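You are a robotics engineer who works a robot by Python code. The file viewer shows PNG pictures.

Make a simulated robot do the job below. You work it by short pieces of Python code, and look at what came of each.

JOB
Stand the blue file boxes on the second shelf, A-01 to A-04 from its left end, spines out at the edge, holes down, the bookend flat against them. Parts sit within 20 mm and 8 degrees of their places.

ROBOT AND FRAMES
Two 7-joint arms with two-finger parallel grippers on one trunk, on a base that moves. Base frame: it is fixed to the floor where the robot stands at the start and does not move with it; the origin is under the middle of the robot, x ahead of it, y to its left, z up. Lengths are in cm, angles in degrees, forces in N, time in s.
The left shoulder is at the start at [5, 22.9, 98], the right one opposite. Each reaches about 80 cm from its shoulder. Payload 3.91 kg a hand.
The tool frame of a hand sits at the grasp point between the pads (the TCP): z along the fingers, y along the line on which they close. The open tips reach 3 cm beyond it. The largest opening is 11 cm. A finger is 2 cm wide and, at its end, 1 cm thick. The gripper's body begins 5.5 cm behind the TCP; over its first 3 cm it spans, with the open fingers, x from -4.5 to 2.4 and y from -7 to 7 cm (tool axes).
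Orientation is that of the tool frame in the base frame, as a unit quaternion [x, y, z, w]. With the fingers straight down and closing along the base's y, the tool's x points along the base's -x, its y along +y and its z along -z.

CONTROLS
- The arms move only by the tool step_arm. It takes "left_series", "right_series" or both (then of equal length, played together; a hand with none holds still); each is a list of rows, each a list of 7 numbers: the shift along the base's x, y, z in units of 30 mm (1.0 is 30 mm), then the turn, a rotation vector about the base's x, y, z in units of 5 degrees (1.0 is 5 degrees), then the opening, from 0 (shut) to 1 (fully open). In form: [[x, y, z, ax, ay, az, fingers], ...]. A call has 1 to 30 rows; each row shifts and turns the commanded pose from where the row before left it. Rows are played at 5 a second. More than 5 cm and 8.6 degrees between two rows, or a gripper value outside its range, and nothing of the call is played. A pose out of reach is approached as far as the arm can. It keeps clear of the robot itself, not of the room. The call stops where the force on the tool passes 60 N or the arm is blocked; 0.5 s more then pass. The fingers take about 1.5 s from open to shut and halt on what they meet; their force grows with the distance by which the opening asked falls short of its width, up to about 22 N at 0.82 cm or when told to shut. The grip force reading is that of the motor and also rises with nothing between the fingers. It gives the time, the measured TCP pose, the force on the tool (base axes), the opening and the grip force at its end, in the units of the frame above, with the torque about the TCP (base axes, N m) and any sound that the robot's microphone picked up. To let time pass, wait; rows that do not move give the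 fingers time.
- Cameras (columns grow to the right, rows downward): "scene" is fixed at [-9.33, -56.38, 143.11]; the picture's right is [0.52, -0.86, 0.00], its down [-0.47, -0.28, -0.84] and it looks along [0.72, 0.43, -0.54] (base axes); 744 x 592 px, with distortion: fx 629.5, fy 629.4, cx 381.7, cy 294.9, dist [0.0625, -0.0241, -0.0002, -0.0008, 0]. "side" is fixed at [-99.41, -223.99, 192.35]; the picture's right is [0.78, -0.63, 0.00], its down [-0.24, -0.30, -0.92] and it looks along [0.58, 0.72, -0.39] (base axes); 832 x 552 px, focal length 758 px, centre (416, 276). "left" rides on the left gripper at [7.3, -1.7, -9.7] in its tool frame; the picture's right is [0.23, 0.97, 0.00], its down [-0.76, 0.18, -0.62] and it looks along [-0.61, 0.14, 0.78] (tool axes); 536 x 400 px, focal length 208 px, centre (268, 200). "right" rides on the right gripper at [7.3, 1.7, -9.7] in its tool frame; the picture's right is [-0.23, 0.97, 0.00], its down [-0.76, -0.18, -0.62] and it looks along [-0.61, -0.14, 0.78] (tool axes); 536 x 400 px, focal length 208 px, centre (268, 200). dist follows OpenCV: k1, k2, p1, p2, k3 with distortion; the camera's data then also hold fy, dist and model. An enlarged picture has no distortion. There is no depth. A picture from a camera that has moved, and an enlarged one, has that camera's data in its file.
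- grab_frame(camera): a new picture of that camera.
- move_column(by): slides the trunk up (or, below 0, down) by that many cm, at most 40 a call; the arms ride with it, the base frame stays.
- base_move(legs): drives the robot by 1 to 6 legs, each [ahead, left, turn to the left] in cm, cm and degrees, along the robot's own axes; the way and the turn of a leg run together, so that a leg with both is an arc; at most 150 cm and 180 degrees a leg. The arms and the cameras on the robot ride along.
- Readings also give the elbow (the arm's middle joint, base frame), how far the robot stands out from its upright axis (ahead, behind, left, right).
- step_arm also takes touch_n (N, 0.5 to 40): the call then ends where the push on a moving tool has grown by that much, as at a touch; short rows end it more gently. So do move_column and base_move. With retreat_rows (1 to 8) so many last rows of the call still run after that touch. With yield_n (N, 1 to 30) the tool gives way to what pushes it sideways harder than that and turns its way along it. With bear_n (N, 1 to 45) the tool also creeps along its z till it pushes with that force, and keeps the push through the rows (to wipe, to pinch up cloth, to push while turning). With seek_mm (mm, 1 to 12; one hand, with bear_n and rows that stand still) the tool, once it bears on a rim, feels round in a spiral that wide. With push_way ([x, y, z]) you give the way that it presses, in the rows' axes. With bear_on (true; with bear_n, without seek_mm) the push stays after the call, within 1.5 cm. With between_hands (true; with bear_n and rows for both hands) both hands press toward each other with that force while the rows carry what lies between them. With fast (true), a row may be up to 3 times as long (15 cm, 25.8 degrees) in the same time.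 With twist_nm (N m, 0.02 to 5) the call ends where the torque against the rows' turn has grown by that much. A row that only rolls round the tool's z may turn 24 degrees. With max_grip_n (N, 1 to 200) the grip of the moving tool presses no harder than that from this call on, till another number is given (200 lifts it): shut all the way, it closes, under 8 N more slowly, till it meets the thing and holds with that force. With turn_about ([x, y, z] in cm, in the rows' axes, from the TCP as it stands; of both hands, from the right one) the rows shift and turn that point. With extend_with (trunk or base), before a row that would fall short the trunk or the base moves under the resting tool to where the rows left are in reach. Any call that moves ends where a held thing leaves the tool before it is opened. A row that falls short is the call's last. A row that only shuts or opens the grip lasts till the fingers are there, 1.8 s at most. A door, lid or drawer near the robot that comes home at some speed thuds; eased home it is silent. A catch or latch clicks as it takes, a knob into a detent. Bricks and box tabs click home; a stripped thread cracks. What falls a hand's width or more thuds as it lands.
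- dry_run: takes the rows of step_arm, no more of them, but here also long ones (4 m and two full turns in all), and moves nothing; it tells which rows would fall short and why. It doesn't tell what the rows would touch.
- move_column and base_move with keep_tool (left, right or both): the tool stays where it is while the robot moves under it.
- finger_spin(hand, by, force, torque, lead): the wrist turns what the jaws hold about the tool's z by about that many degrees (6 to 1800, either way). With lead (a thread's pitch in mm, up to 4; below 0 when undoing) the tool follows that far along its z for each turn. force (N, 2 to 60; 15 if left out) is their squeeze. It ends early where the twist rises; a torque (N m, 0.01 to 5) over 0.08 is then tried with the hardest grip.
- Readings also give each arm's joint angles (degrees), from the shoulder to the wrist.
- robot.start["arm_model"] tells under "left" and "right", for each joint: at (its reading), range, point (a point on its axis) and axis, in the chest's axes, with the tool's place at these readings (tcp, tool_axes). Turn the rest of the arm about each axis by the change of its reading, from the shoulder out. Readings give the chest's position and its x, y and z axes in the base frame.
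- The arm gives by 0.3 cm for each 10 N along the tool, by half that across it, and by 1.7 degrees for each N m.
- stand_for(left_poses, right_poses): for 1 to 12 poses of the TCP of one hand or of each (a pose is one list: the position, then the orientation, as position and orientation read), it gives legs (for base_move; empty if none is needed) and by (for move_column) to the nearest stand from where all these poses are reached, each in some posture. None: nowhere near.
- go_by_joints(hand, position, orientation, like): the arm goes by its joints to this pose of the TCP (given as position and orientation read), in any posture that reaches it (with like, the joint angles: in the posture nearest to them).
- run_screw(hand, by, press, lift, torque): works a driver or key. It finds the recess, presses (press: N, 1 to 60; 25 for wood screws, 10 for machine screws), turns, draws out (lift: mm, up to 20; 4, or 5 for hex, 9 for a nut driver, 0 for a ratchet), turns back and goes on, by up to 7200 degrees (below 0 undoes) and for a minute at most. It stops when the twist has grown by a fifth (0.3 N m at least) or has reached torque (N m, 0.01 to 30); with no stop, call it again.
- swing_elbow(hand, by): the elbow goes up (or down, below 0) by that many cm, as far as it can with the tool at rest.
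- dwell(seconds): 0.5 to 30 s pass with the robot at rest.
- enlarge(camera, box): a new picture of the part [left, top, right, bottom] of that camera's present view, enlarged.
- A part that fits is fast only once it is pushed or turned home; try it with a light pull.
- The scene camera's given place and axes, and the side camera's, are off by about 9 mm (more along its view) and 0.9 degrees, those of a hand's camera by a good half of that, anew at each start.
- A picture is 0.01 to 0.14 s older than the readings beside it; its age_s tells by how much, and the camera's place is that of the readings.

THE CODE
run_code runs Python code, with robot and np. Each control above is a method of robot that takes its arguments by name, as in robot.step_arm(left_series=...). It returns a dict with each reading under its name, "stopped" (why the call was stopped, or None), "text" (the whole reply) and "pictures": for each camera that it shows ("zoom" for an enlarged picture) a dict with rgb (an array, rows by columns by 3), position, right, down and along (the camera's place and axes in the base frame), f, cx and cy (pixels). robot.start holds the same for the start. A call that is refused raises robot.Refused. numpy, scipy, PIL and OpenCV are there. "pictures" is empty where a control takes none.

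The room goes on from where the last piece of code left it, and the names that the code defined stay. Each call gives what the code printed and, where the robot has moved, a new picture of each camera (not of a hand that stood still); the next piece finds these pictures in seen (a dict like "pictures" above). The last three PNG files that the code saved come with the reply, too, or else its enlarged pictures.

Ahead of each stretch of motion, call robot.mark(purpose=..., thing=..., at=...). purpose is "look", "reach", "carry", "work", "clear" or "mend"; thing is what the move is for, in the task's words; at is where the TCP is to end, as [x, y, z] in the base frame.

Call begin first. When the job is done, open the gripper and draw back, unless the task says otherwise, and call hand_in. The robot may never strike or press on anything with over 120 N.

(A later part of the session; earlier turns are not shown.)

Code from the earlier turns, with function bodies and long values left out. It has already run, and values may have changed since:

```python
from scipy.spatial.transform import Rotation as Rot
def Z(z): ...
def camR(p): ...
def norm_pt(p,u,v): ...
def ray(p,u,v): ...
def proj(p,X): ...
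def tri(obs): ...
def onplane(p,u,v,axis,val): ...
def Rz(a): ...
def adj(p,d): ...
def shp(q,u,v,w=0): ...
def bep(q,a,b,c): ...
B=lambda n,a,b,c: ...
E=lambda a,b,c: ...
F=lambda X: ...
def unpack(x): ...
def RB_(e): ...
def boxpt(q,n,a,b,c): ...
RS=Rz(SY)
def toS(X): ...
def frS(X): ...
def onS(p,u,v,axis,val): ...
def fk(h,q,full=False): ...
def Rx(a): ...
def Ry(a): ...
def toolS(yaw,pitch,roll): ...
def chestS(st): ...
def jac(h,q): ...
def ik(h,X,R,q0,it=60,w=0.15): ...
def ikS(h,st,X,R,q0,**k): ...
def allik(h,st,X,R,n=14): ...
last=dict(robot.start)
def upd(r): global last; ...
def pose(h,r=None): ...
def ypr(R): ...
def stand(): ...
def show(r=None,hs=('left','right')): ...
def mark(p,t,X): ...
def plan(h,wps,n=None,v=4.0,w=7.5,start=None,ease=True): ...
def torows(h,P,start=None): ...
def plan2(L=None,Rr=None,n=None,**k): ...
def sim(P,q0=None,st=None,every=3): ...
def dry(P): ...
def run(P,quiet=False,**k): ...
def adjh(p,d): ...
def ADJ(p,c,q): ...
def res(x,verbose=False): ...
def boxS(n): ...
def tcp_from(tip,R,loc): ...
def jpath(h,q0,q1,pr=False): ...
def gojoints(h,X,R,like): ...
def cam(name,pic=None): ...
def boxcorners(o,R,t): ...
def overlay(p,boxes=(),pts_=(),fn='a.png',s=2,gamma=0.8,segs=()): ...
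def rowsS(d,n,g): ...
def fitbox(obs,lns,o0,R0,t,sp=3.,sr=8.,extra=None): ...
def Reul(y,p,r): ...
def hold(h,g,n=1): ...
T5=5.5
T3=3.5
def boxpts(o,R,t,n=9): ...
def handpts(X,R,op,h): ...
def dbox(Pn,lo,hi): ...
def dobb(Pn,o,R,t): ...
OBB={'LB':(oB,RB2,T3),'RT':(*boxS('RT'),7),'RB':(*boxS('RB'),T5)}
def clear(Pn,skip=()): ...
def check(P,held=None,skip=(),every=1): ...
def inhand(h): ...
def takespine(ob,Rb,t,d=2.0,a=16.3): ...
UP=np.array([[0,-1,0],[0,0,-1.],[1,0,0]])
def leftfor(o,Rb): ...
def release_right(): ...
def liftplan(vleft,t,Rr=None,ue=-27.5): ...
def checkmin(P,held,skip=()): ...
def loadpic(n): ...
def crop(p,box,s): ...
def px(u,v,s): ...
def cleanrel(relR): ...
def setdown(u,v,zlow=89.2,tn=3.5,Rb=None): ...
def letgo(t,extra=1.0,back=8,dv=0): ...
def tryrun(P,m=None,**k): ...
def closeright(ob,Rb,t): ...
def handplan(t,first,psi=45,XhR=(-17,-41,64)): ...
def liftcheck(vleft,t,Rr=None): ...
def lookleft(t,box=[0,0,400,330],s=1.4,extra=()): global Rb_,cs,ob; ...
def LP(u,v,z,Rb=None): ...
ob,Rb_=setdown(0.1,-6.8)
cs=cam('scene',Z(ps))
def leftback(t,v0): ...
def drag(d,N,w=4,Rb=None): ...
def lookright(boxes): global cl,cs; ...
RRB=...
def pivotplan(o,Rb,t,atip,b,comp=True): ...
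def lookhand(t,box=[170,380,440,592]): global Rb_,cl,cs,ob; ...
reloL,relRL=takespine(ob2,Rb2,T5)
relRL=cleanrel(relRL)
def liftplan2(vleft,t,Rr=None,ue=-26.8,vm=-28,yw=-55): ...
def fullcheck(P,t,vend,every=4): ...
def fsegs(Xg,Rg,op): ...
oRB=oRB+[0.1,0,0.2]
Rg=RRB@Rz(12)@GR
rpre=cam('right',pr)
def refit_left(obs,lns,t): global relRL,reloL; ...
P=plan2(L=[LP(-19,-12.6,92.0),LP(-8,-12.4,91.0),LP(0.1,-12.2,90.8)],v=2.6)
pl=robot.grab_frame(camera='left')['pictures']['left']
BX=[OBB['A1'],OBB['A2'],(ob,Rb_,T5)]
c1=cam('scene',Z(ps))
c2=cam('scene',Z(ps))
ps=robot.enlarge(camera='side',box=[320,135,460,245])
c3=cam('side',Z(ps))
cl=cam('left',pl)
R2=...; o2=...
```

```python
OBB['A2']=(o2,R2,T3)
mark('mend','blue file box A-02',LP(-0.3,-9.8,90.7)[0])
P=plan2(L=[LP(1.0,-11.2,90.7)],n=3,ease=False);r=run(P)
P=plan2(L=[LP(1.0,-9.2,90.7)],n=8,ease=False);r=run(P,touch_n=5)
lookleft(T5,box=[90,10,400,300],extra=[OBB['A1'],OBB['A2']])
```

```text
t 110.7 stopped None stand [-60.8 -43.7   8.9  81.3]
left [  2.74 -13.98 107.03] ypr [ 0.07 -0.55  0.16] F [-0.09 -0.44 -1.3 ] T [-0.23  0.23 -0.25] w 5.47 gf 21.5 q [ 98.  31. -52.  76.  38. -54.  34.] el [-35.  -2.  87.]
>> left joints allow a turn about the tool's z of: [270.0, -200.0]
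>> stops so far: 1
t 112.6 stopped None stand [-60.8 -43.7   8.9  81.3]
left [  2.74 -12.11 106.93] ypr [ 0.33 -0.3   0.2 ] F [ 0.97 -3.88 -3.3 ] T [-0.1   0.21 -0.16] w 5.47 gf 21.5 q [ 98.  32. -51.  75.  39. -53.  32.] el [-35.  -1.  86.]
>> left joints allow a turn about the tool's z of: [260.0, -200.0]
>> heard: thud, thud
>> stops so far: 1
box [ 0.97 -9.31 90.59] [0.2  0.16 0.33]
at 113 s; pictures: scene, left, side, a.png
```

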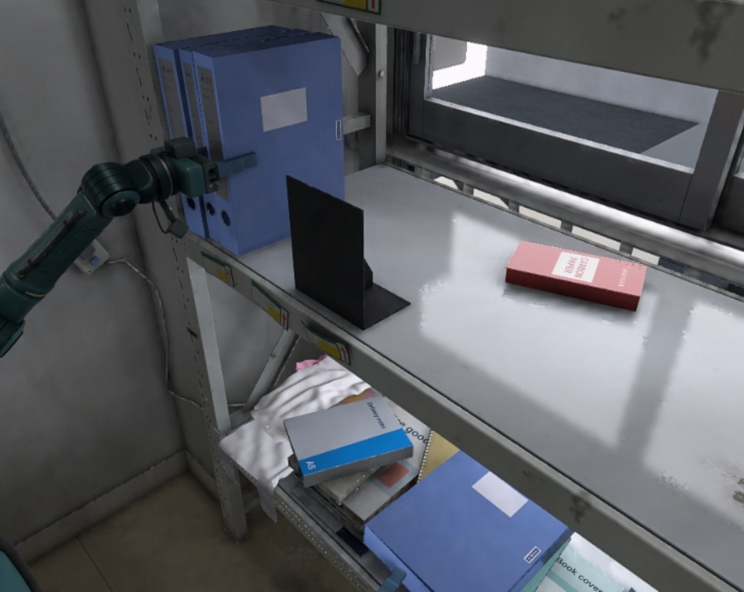

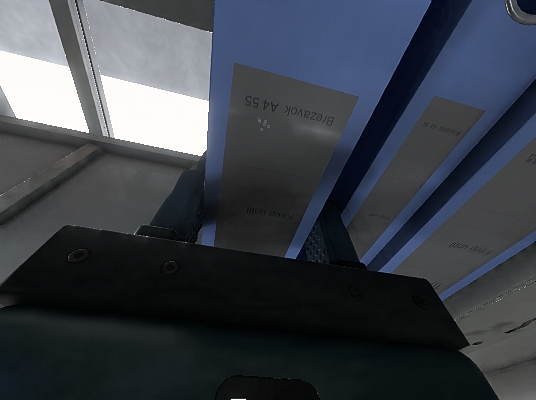

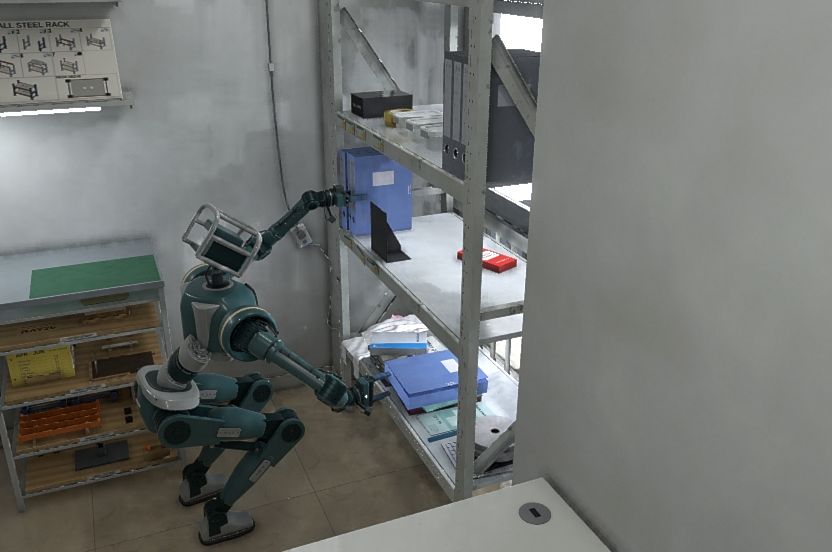

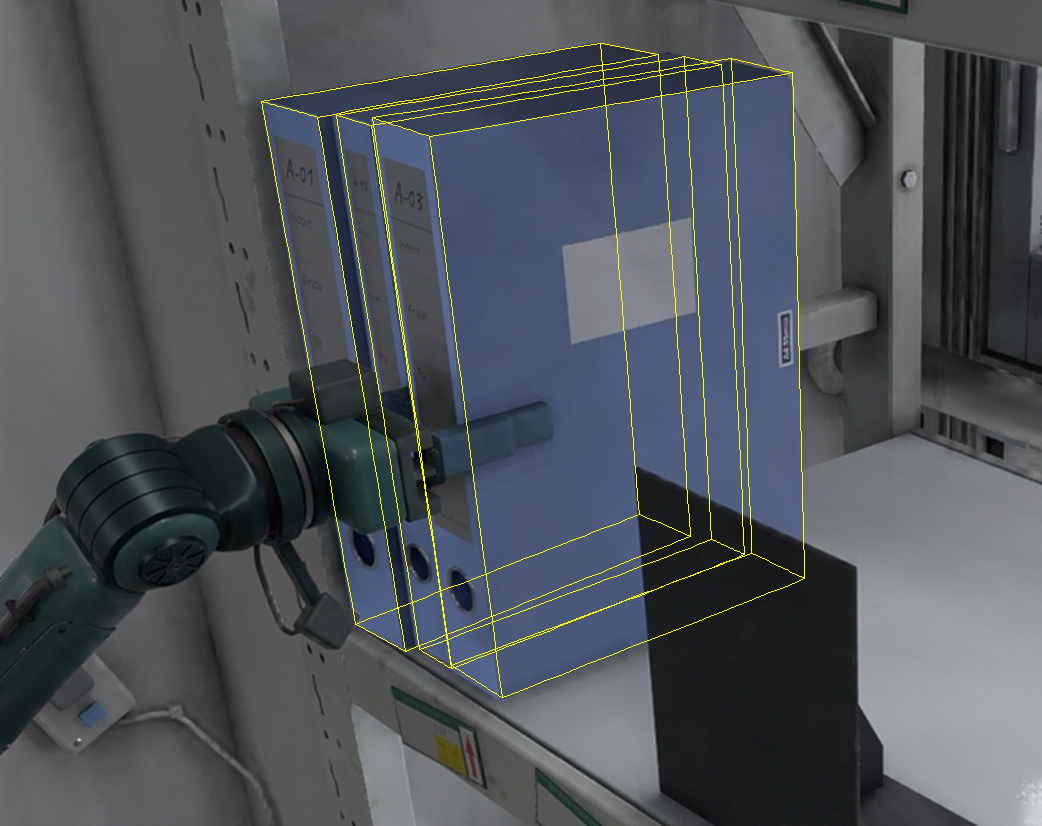

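```python
r=upd(robot.step_arm(left_series=rowsS([0,0,0],3,0)+rowsS([-1.45,0,0],6,0),bear_n=7,push_way=[float(a) for a in RS@[0,1,0]]));show(r,('left',))
X,R=pose('left');ob,Rb_=X+R@reloL,R@relRL;print(ob)
BX=[(np.array([0,1.1,90.]),Rz(3)@UP,T5),(np.array([0,-4.4,90.]),Rz(2)@UP,T3),(ob,Rb_,T5)]
ps=robot.enlarge(camera='scene',box=[160,180,290,284]);c1=cam('scene',Z(ps));overlay(c1,BX,s=1.4,gamma=.6)
ps=robot.enlarge(camera='scene',box=[140,0,370,130]);c2=cam('scene',Z(ps));overlay(c2,BX,s=1.6,fn='b.png',gamma=.55)
```

```text
t 114.8 stopped None stand [-60.8 -43.7   8.9  81.3]
left [  1.44 -12.18 107.02] ypr [ 0.01 -0.3   0.2 ] F [ 1.84 -5.92 -2.9 ] T [-0.11  0.18 -0.22] w 5.46 gf 21.5 q [ 98.  34. -51.  79.  40. -55.  32.] el [-36.  -1.  86.]
>> left joints allow a turn about the tool's z of: [260.0, -200.0]
>> stops so far: 1
[-0.31 -9.37 90.68]
at 115 s; pictures: scene, left, side, a.png, b.png
```

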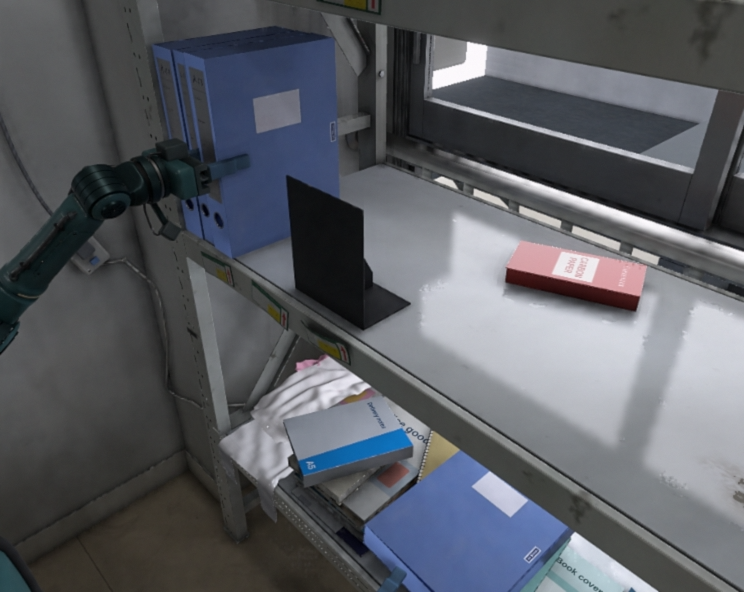

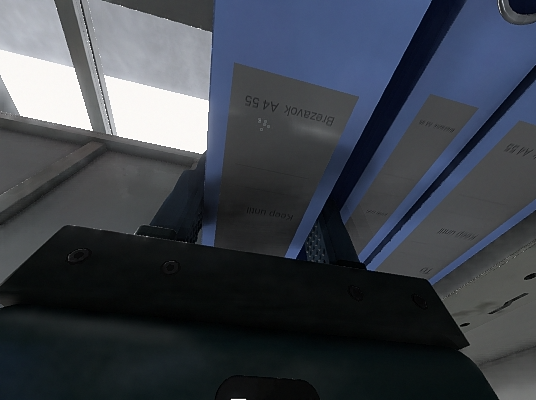

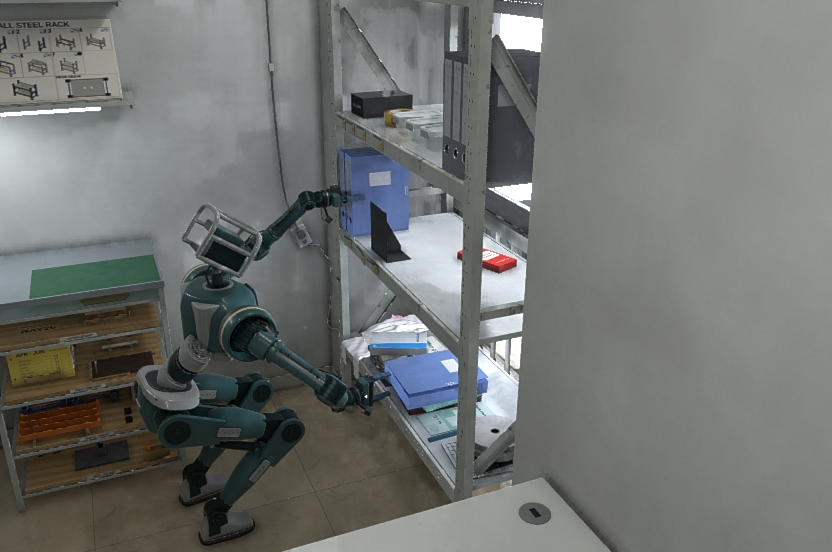

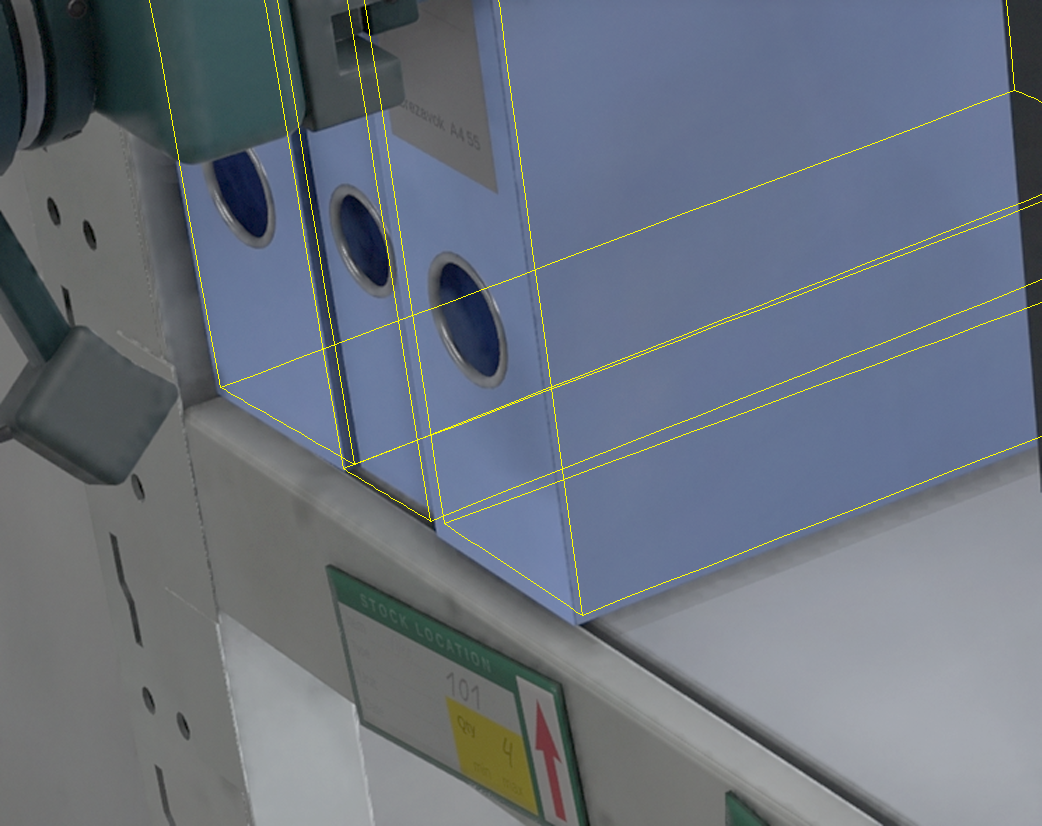

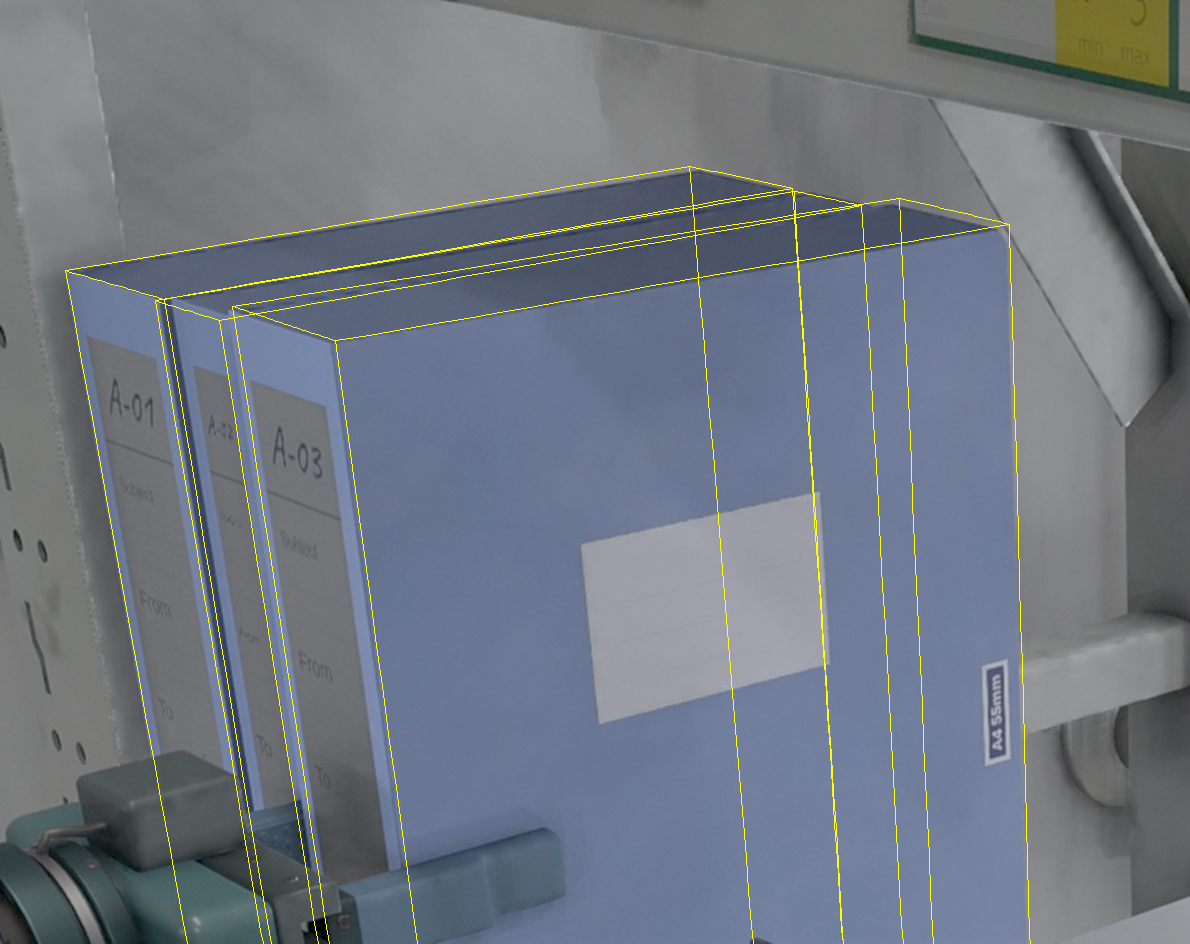

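```python
r=upd(robot.step_arm(left_series=rowsS([-0.35,0,0],3,0),bear_n=7,push_way=[float(a) for a in RS@[0,1,0]]));show(r,('left',))
mark('carry','blue file box A-03',LP(-0.6,-12.2,90)[0])
P=plan2(L=[LP(-0.6,-12.2,90.7)],n=5);r=run(P)
ob,Rb_=setdown(-0.6,-12.2)
BX=[(np.array([0,1.1,90.]),Rz(3)@UP,T5),(np.array([0,-4.4,90.]),Rz(0)@UP,T3),(ob,Rb_,T5)]
ps=robot.enlarge(camera='scene',box=[160,180,290,284]);c1=cam('scene',Z(ps));overlay(c1,BX,s=1.4,gamma=.6)
ps=robot.enlarge(camera='scene',box=[140,0,370,130]);c2=cam('scene',Z(ps));overlay(c2,BX,s=1.6,fn='b.png',gamma=.55)
```

```text
t 115.9 stopped None stand [-60.8 -43.7   8.9  81.3]
left [  0.99 -12.13 107.01] ypr [ 0.01 -0.3   0.2 ] F [ 1.84 -5.92 -1.7 ] T [-0.12  0.22 -0.23] w 5.46 gf 21.7 q [ 98.  34. -50.  80.  40. -56.  33.] el [-36.  -0.  86.]
>> left joints allow a turn about the tool's z of: [260.0, -200.0]
>> stops so far: 1
t 117.2 stopped None stand [-60.8 -43.7   8.9  81.3]
left [  1.06 -14.48 107.04] ypr [ 0.41 -0.17 -0.06] F [-0.26 -0.18 -1.9 ] T [ 0.    0.22 -0.03] w 5.47 gf 22.0 q [ 98.  32. -51.  81.  37. -58.  36.] el [-35.  -1.  86.]
>> left joints allow a turn about the tool's z of: [270.0, -200.0]
>> stops so far: 1
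t 119.0 stopped stopped in row 6 (left hand): the force on the tool changed by as much as was asked; the commanded pose now lies on the row's line, as far along as the tool got stand [-60.8 -43.7   8.9  81.3]
left [  1.02 -14.97 106.45] ypr [-0.33 -0.58 -0.08] F [-0.25  0.14  1.2 ] T [-0.02  0.24  0.  ] w 5.47 gf 21.7 q [ 97.  32. -51.  82.  36. -57.  36.] el [-35.  -1.  86.]
>> left joints allow a turn about the tool's z of: [280.0, -200.0]
>> stops so far: 1
>> stopped in row 6 (left hand): the force on the tool changed by as much as was asked; the commanded pose now lies on the row's line, as far along as the tool got
box [ -0.63 -12.24  90.09] [-0.08 -0.12 -0.33]
at 119 s; pictures: scene, left, side, a.png, b.png
```

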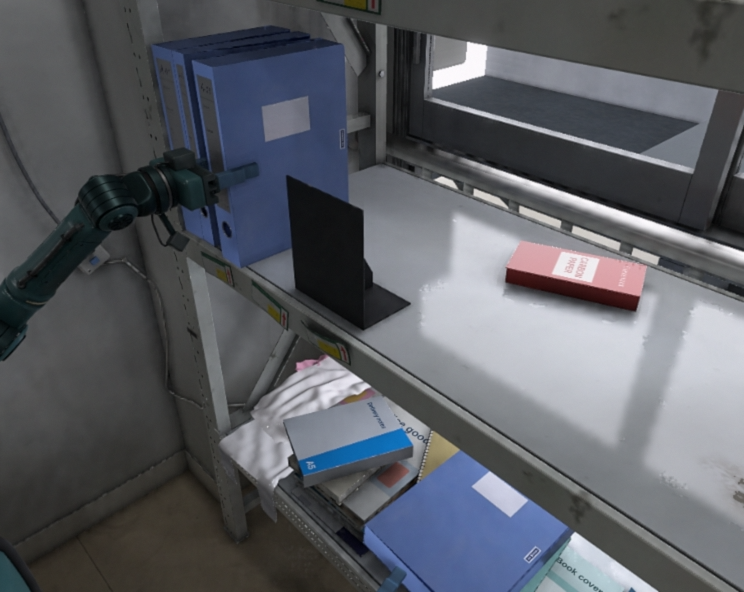

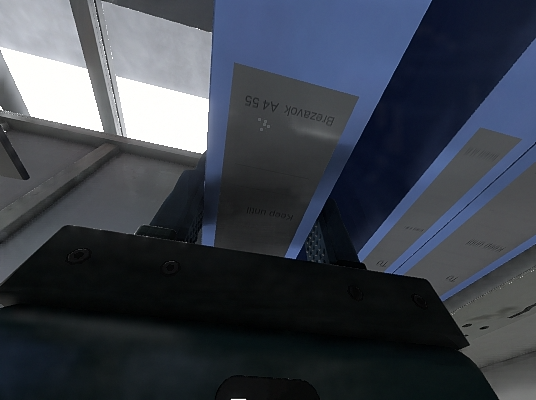

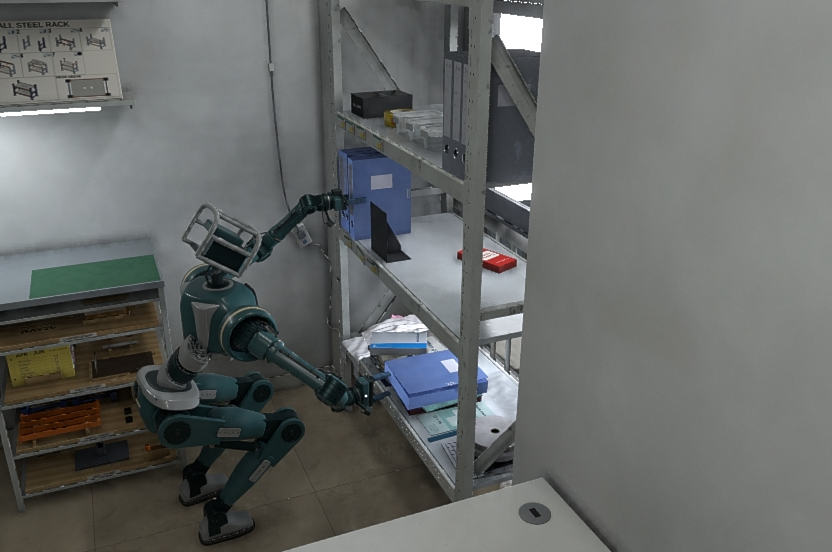

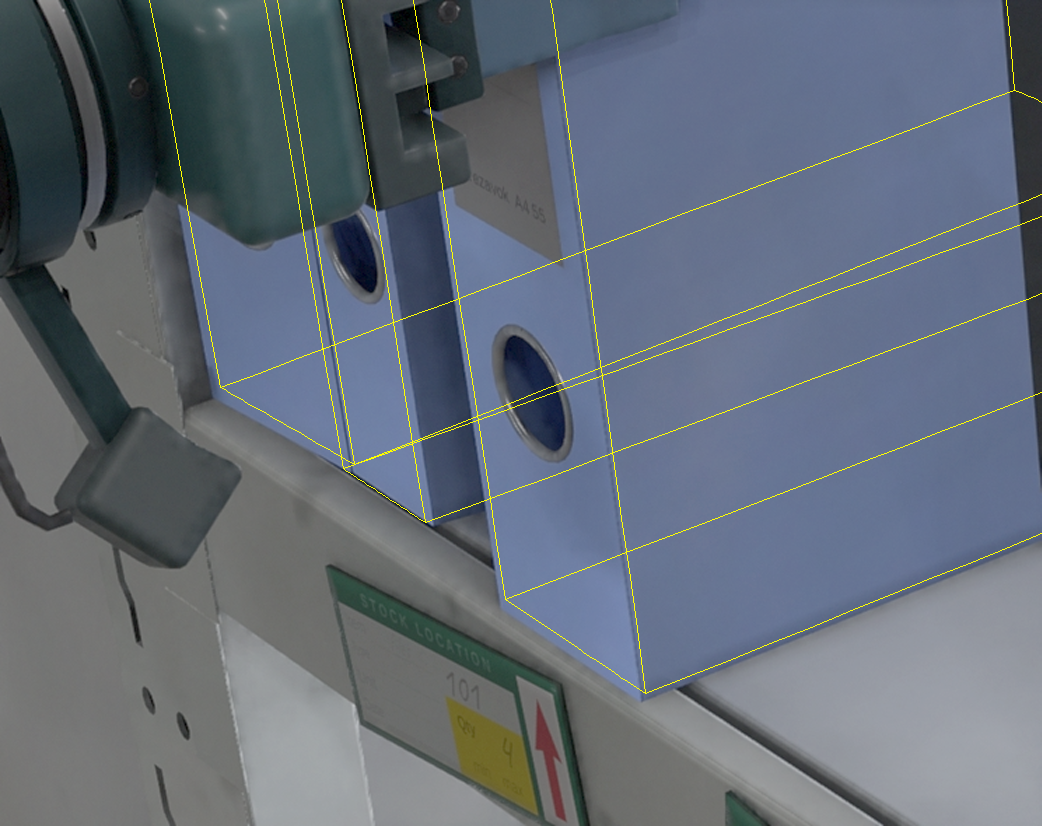

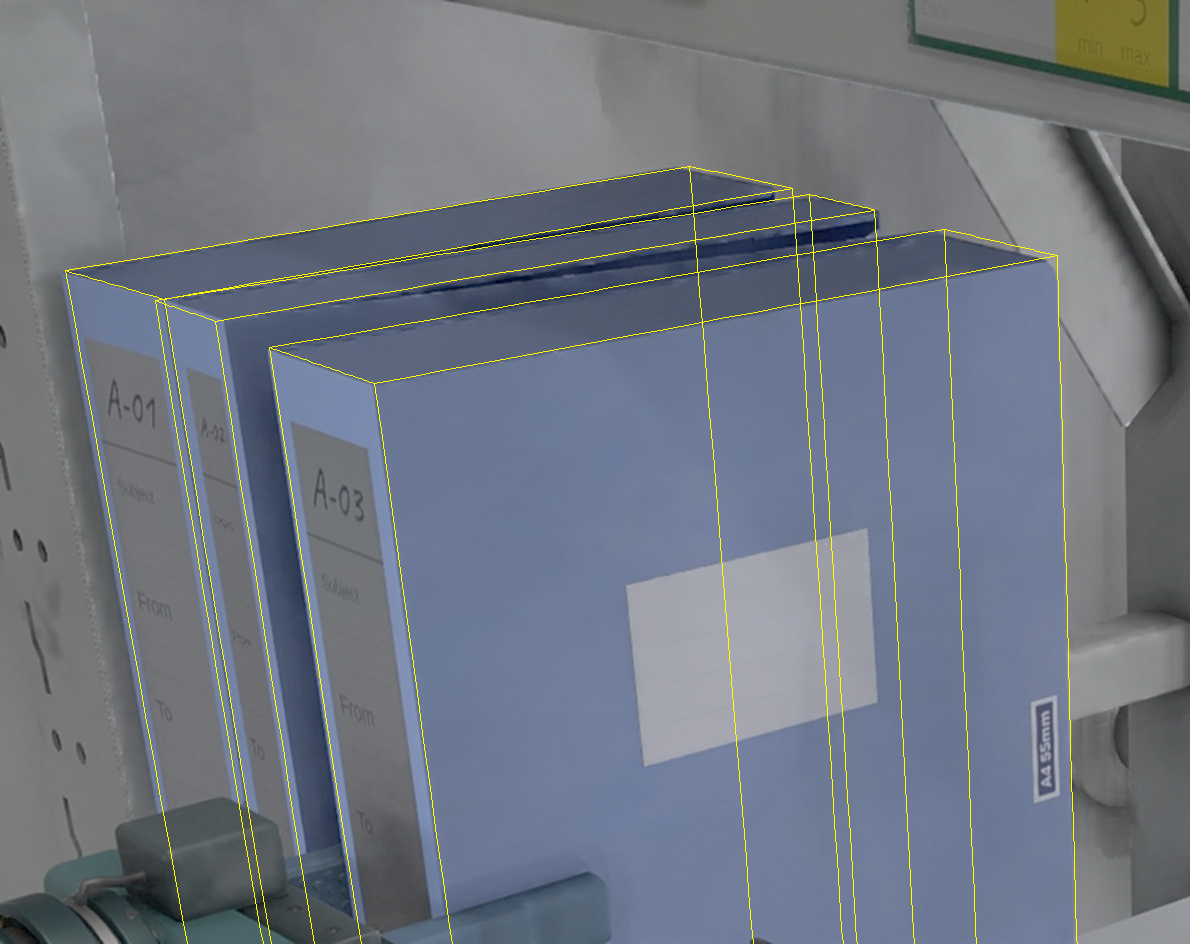

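```python
r=letgo(T5,extra=1.8,dv=-0.3)
OBB['A1'],OBB['A2'],OBB['A3']=BX
ps=robot.enlarge(camera='scene',box=[90,10,400,300]);cs=cam('scene',Z(ps));overlay(cs,BX,s=1.4)
for z in (42.3,42.8): print([ (onS(rpre,*px(*uv,2),2,z)-oRB)@RRB for uv in[(651,241),(622,250),(617,0)]])
print('slab front edge',[(onS(rpre,*px(*uv,2),2,41.9)-oRB)@RRB for uv in[(668,10),(668,240)]])
zr=robot.enlarge(camera='right',box=[270,40,400,170]);overlay(cam('right',Z(zr)),[(oRB,RRB,T5)],gamma=.5,fn='b.png')
```

```text
t 121.1 stopped None stand [-60.8 -43.7   8.9  81.3]
left [ -7.07 -15.25 106.37] ypr [-0.08 -0.76 -0.14] F [-1.37  0.45 -0.2 ] T [-0.02  0.03  0.02] w 7.28 gf 0.0 q [ 95.  40. -46. 101.  38. -68.  42.] el [-38.   2.  85.]
>> left joints allow a turn about the tool's z of: [270.0, -190.0]
>> stops so far: 1
[array([ 5.97, -7.89, -2.51]), array([23.11,  3.32, -3.34]), array([  7.51, -16.96,  -1.7 ])]
[array([ 2.9 , -9.85, -1.87]), array([17.31, -0.43, -2.56]), array([  4.2 , -17.47,  -1.18])]
slab front edge [array([  1.68, -17.36,  -2.12]), array([ 3.89, -9.08, -2.83])]
at 121 s; pictures: scene, left, side, a.png, b.png
```

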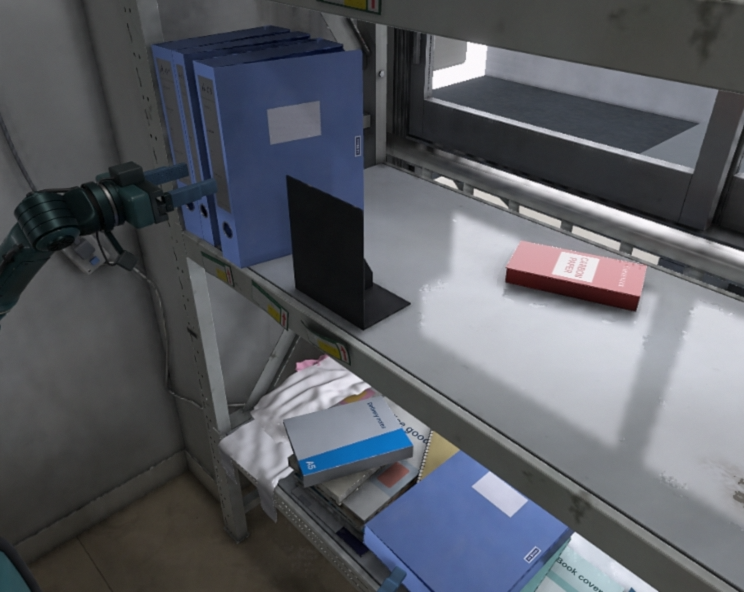

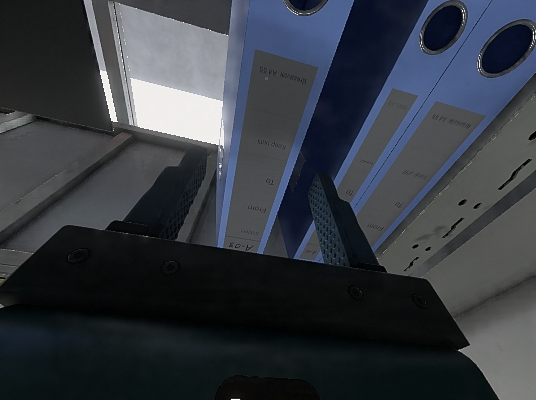

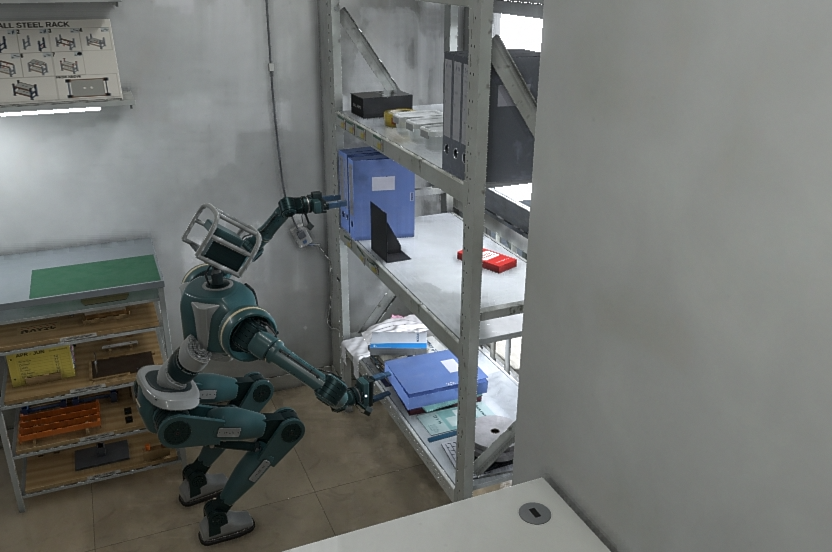

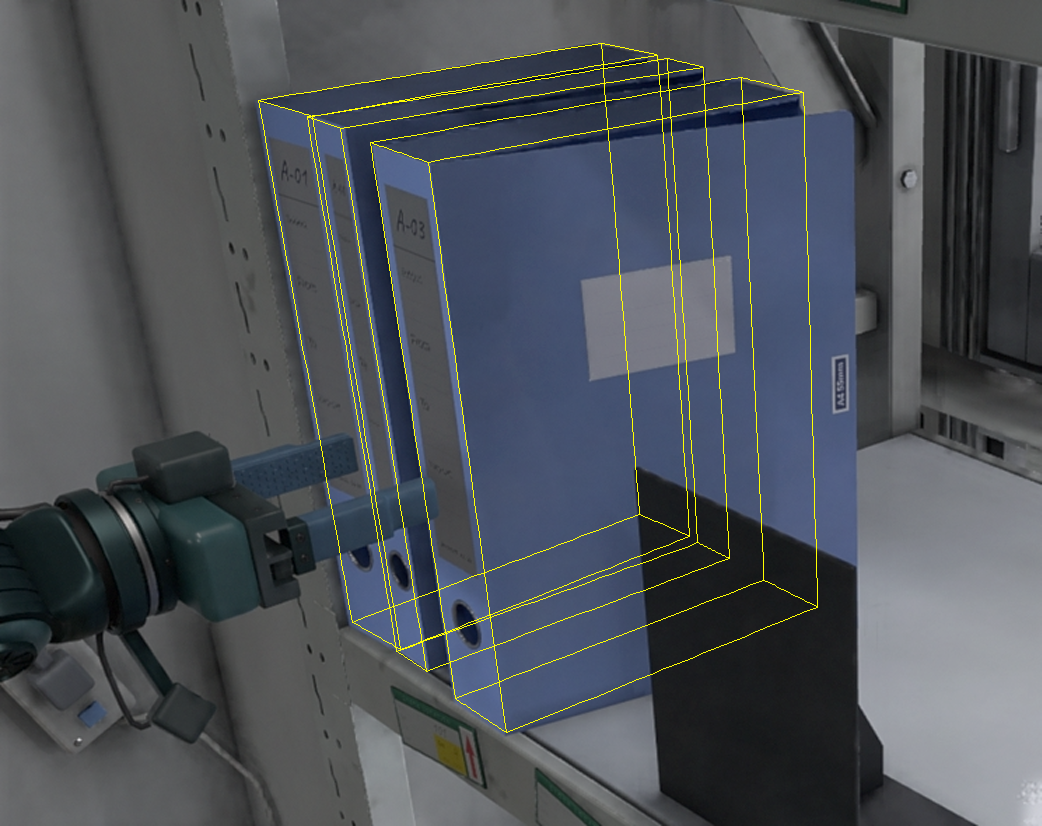

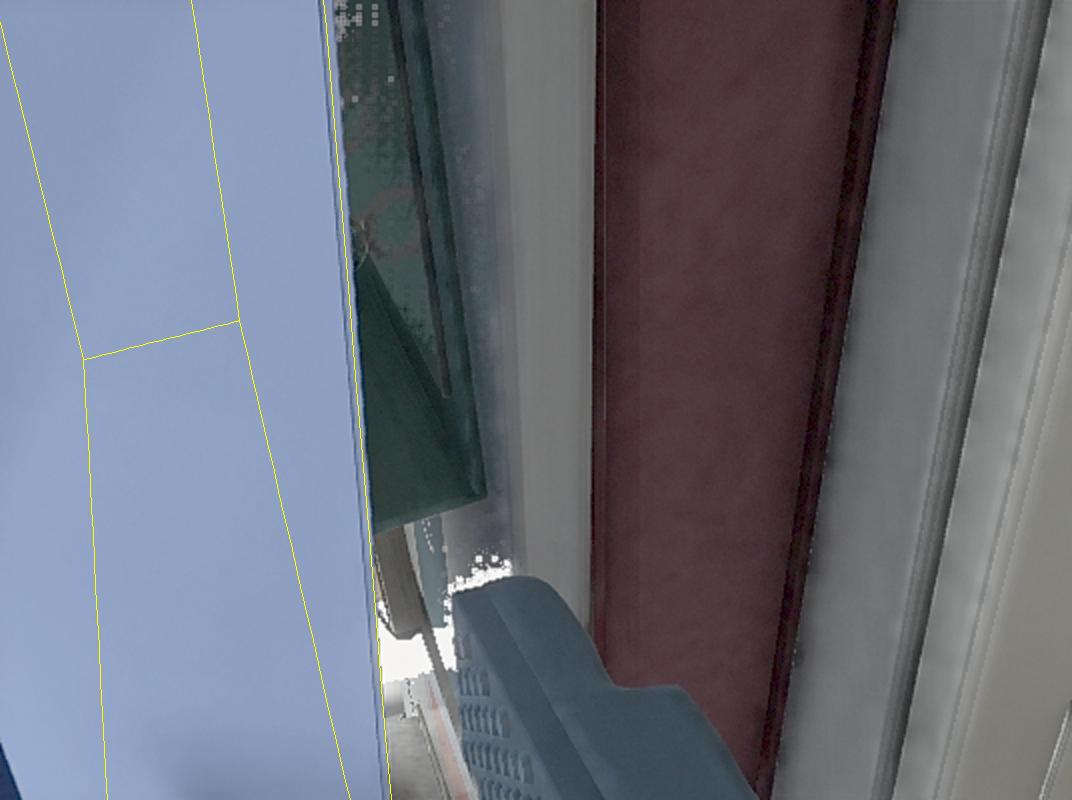

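```python
Lb=[((-15,-16.5,101),toolS(-14,0,-8),0.7),((-19,-22,85),toolS(-38,0,-45),0.78),((-19,-24,64.5),toolS(-45,0,-90),.85)]
P=plan2(L=Lb,v=4,w=7);check(P,every=3);sim(P,every=5)
r=tryrun(P,('reach','blue file box A-04 (spine)',Lb[-1][0]))
if r:
    Xg=oRB+RRB@[3.9-3,-10.0,T5/2+0.45]
    P=plan2(Rr=[(Xg,Rg,0.69)],v=1.6)
    r=tryrun(P,('reach','blue file box A-04',Xg),touch_n=4)
    X,R=pose('right');print((X-oRB)@RRB)
    lookright([(oRB,RRB,T5)])
```

```text
left [0, ('A3', 5.2)] [3, ('A3', 11.0)] [6, ('tags', 10.8)] [9, ('tags', 12.1)] [12, ('chest', 13.9)] [15, ('chest', 14.4)]
left 4 [-16.94 -18.06  96.55] [ 73.  60. -33. 127.  58. -54.  58.] err 0.00 el [-48.   8.  78.] wr [-35. -11.  97.]
left 9 [-19.   -22.15  84.05] [ 42.  67. -30. 134.  63. -24.  70.] err 0.00 el [-54.   9.  73.] wr [-34. -10.  84.]
left 14 [-19.   -23.85  69.33] [ 30.  67. -48. 127.  74.  -1.  71.] err 0.00 el [-56.   9.  70.] wr [-33. -11.  69.]
left 16 [-19.  -24.   64.5] [ 44.  68. -73. 122.  64.  13.  88.] err 0.00 el [-54.   9.  72.] wr [-32. -11.  65.]
every row is in reach
t 124.8 stopped None stand [-60.8 -43.7   8.9  81.2]
left [-18.94 -23.92  64.58] ypr [-45.05  -0.28 -89.91] F [-0.33 -0.3   0.1 ] T [0.01 0.01 0.02] w 9.31 gf 0.0 q [ 43.  68. -71. 122.  63.  13.  89.] el [-54.   9.  72.]
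>> left joints allow a turn about the tool's z of: [360.0, -90.0]
>> stops so far: 1
every row is in reach
t 127.7 stopped None stand [-60.8 -43.7   8.9  81.2]
right [  1.31 -56.43  48.06] ypr [ 12.26  -0.73 -85.22] F [ 0.24 -0.87 -0.1 ] T [0.01 0.   0.02] w 7.57 gf 0.1 q [  54.   40. -101.   82.  -54.  -59.   48.] el [-30. -81.  66.]
>> right joints allow a turn about the tool's z of: [130.0, -240.0]
>> stops so far: 1
[ 1.01 -9.99  3.41]
at 128 s; pictures: scene, right, left, side, a.png, b.png
```

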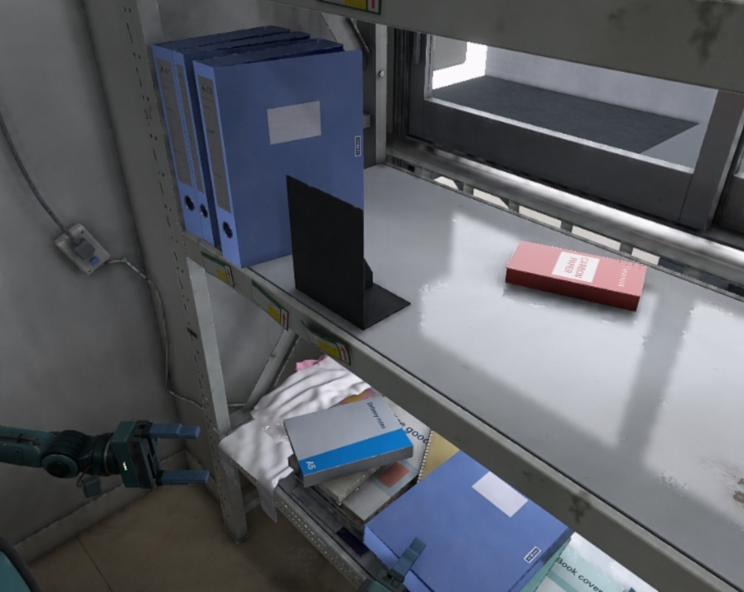

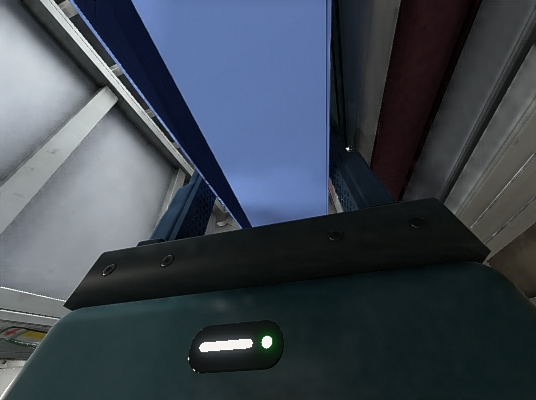

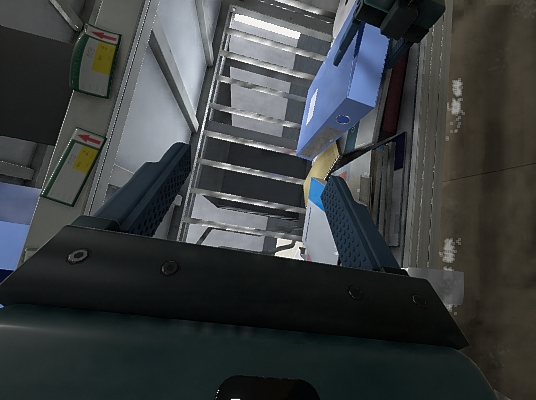

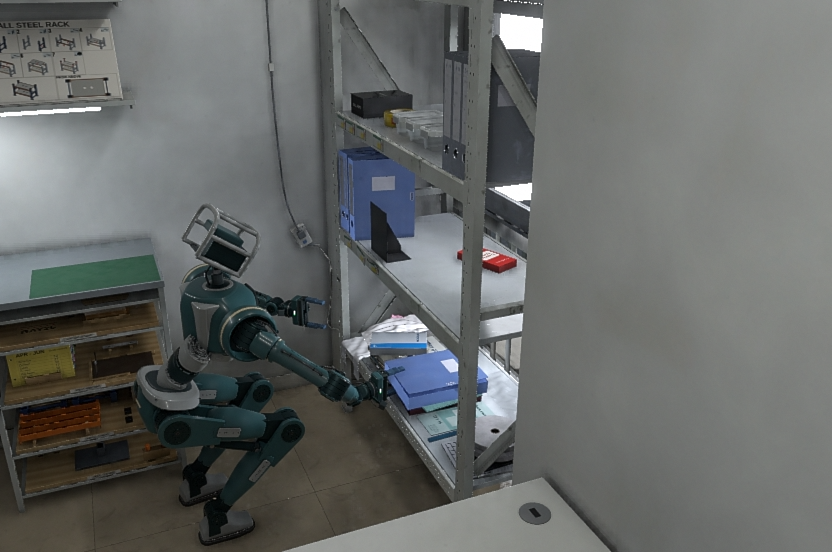

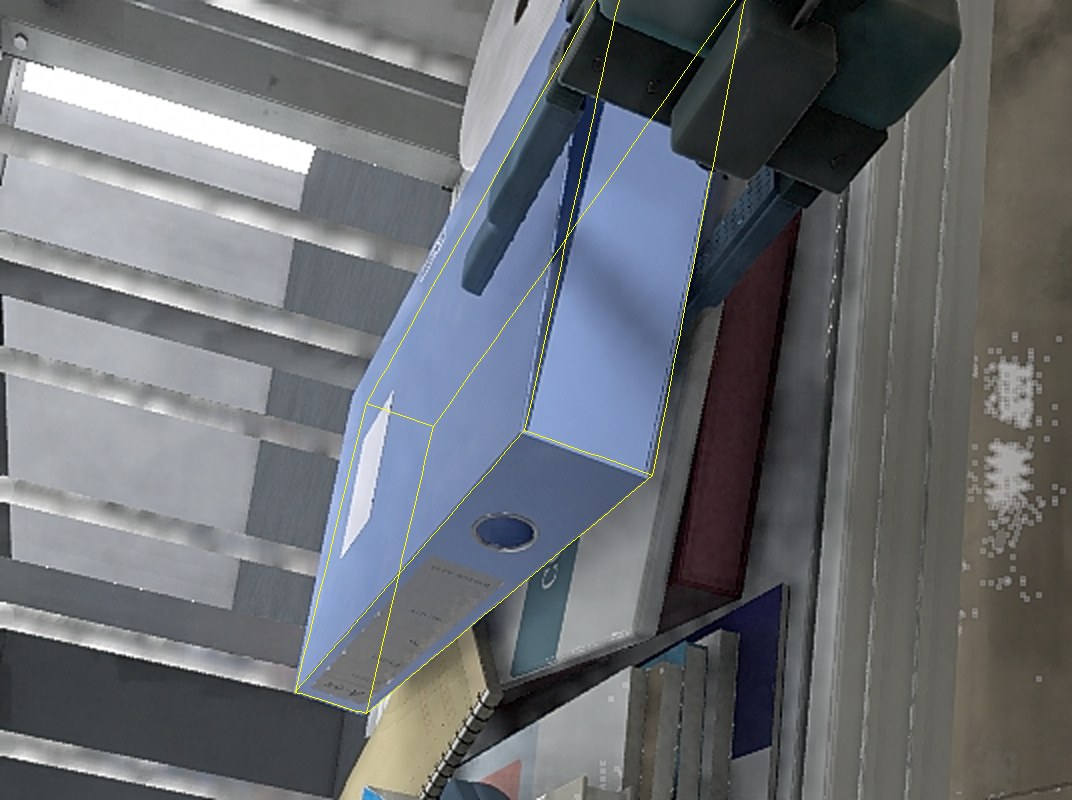

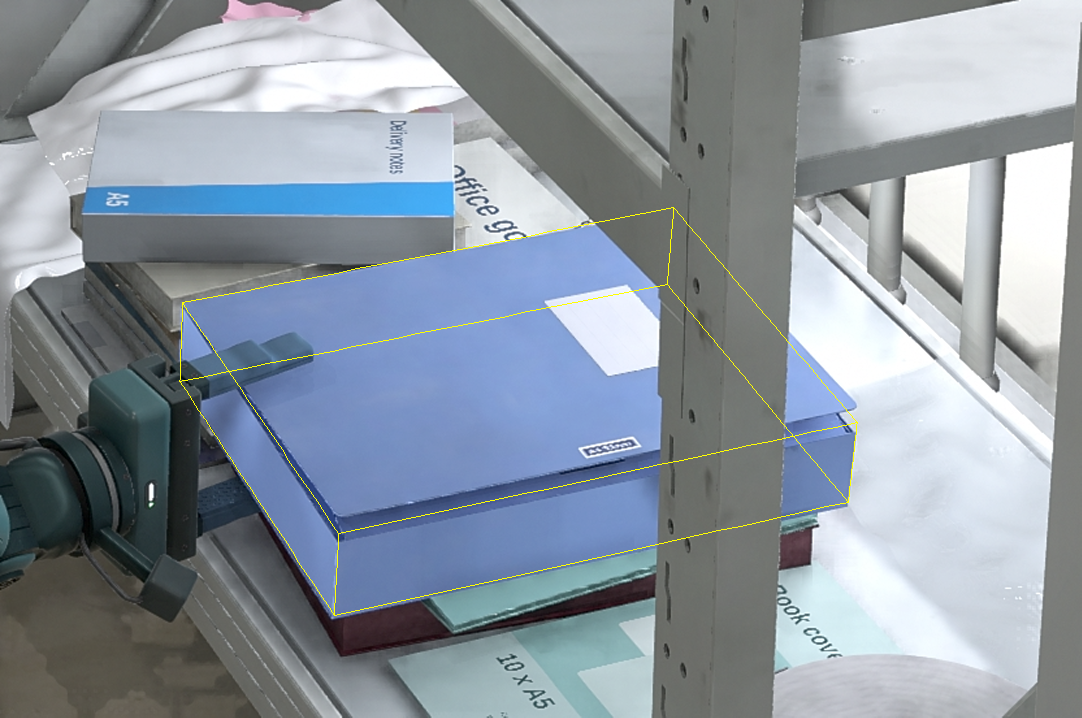

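```python
relo,relR=closeright(oRB,RRB,T5);print(relo)
X,R=pose('right');del OBB['RB']
P=handplan(T5,[(X+[-1.5,0.2,3.8],Reul(1,-1,3)@relR.T,0),((-8,-53,59),Reul(18,0,0)@relR.T,0)],XhR=(-15.5,-47,64))
check({'right':P['right']},('right',relo,relR,T5),every=2);
assert 5.2<last['right_grip_width']<5.8
r=tryrun(P,('carry','blue file box A-04',P['right'][-1][0]))
lookhand(T5)
```

```text
t 129.0 stopped None stand [-60.8 -43.7   8.9  81.3]
right [  1.15 -56.47  47.84] ypr [ 12.04  -0.36 -84.89] F [-0.48  0.59  0.2 ] T [ 0.07  0.31 -0.01] w 5.48 gf 22.0 q [  54.   40. -102.   82.  -53.  -60.   49.] el [-30. -81.  66.]
>> right joints allow a turn about the tool's z of: [130.0, -240.0]
>> heard: thud
>> stops so far: 1
[-9.99  2.75  1.23]
gap to left [27.0, 25.3, 23.1, 20.7, 18.6, 17.0, 15.2, 13.0, 10.5, 7.9, 5.2, 4.0]
right [0, ('shelf1', 4.5), ('shelf1', 6.8)] [2, ('shelf1', 9.8), ('shelf1', 12.1)] [4, ('knees', 10.9), ('shelf1', 16.3)] [6, ('knees', 10.5), ('shelf1', 19.1)] [8, ('knees', 11.2), ('knees', 18.2)] [10, ('knees', 12.1), ('knees', 17.7)]
every row is in reach
t 132.1 stopped None stand [-60.9 -43.6   8.9  81.2]
left [-16.31 -24.38  64.06] ypr [-44.97   0.18 -90.37] F [ 0.04 -0.51 -0.4 ] T [ 0.02 -0.    0.01] w 9.31 gf 0.1 q [ 48.  64. -74. 117.  60.  12.  93.] el [-52.   8.  71.]
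right [-15.53 -47.04  64.04] ypr [ 56.92   0.25 -90.03] F [ 0.25  0.59 -1.9 ] T [-0.17  0.25  0.  ] w 5.49 gf 21.4 q [  69.   63. -104.  125.  -70.  -28.   46.] el [-34. -90.  75.]
>> left joints allow a turn about the tool's z of: [360.0, -90.0]
>> right joints allow a turn about the tool's z of: [310.0, -230.0]
>> stops so far: 1
at 132 s; pictures: scene, right, left, side, a.png, b.png
```

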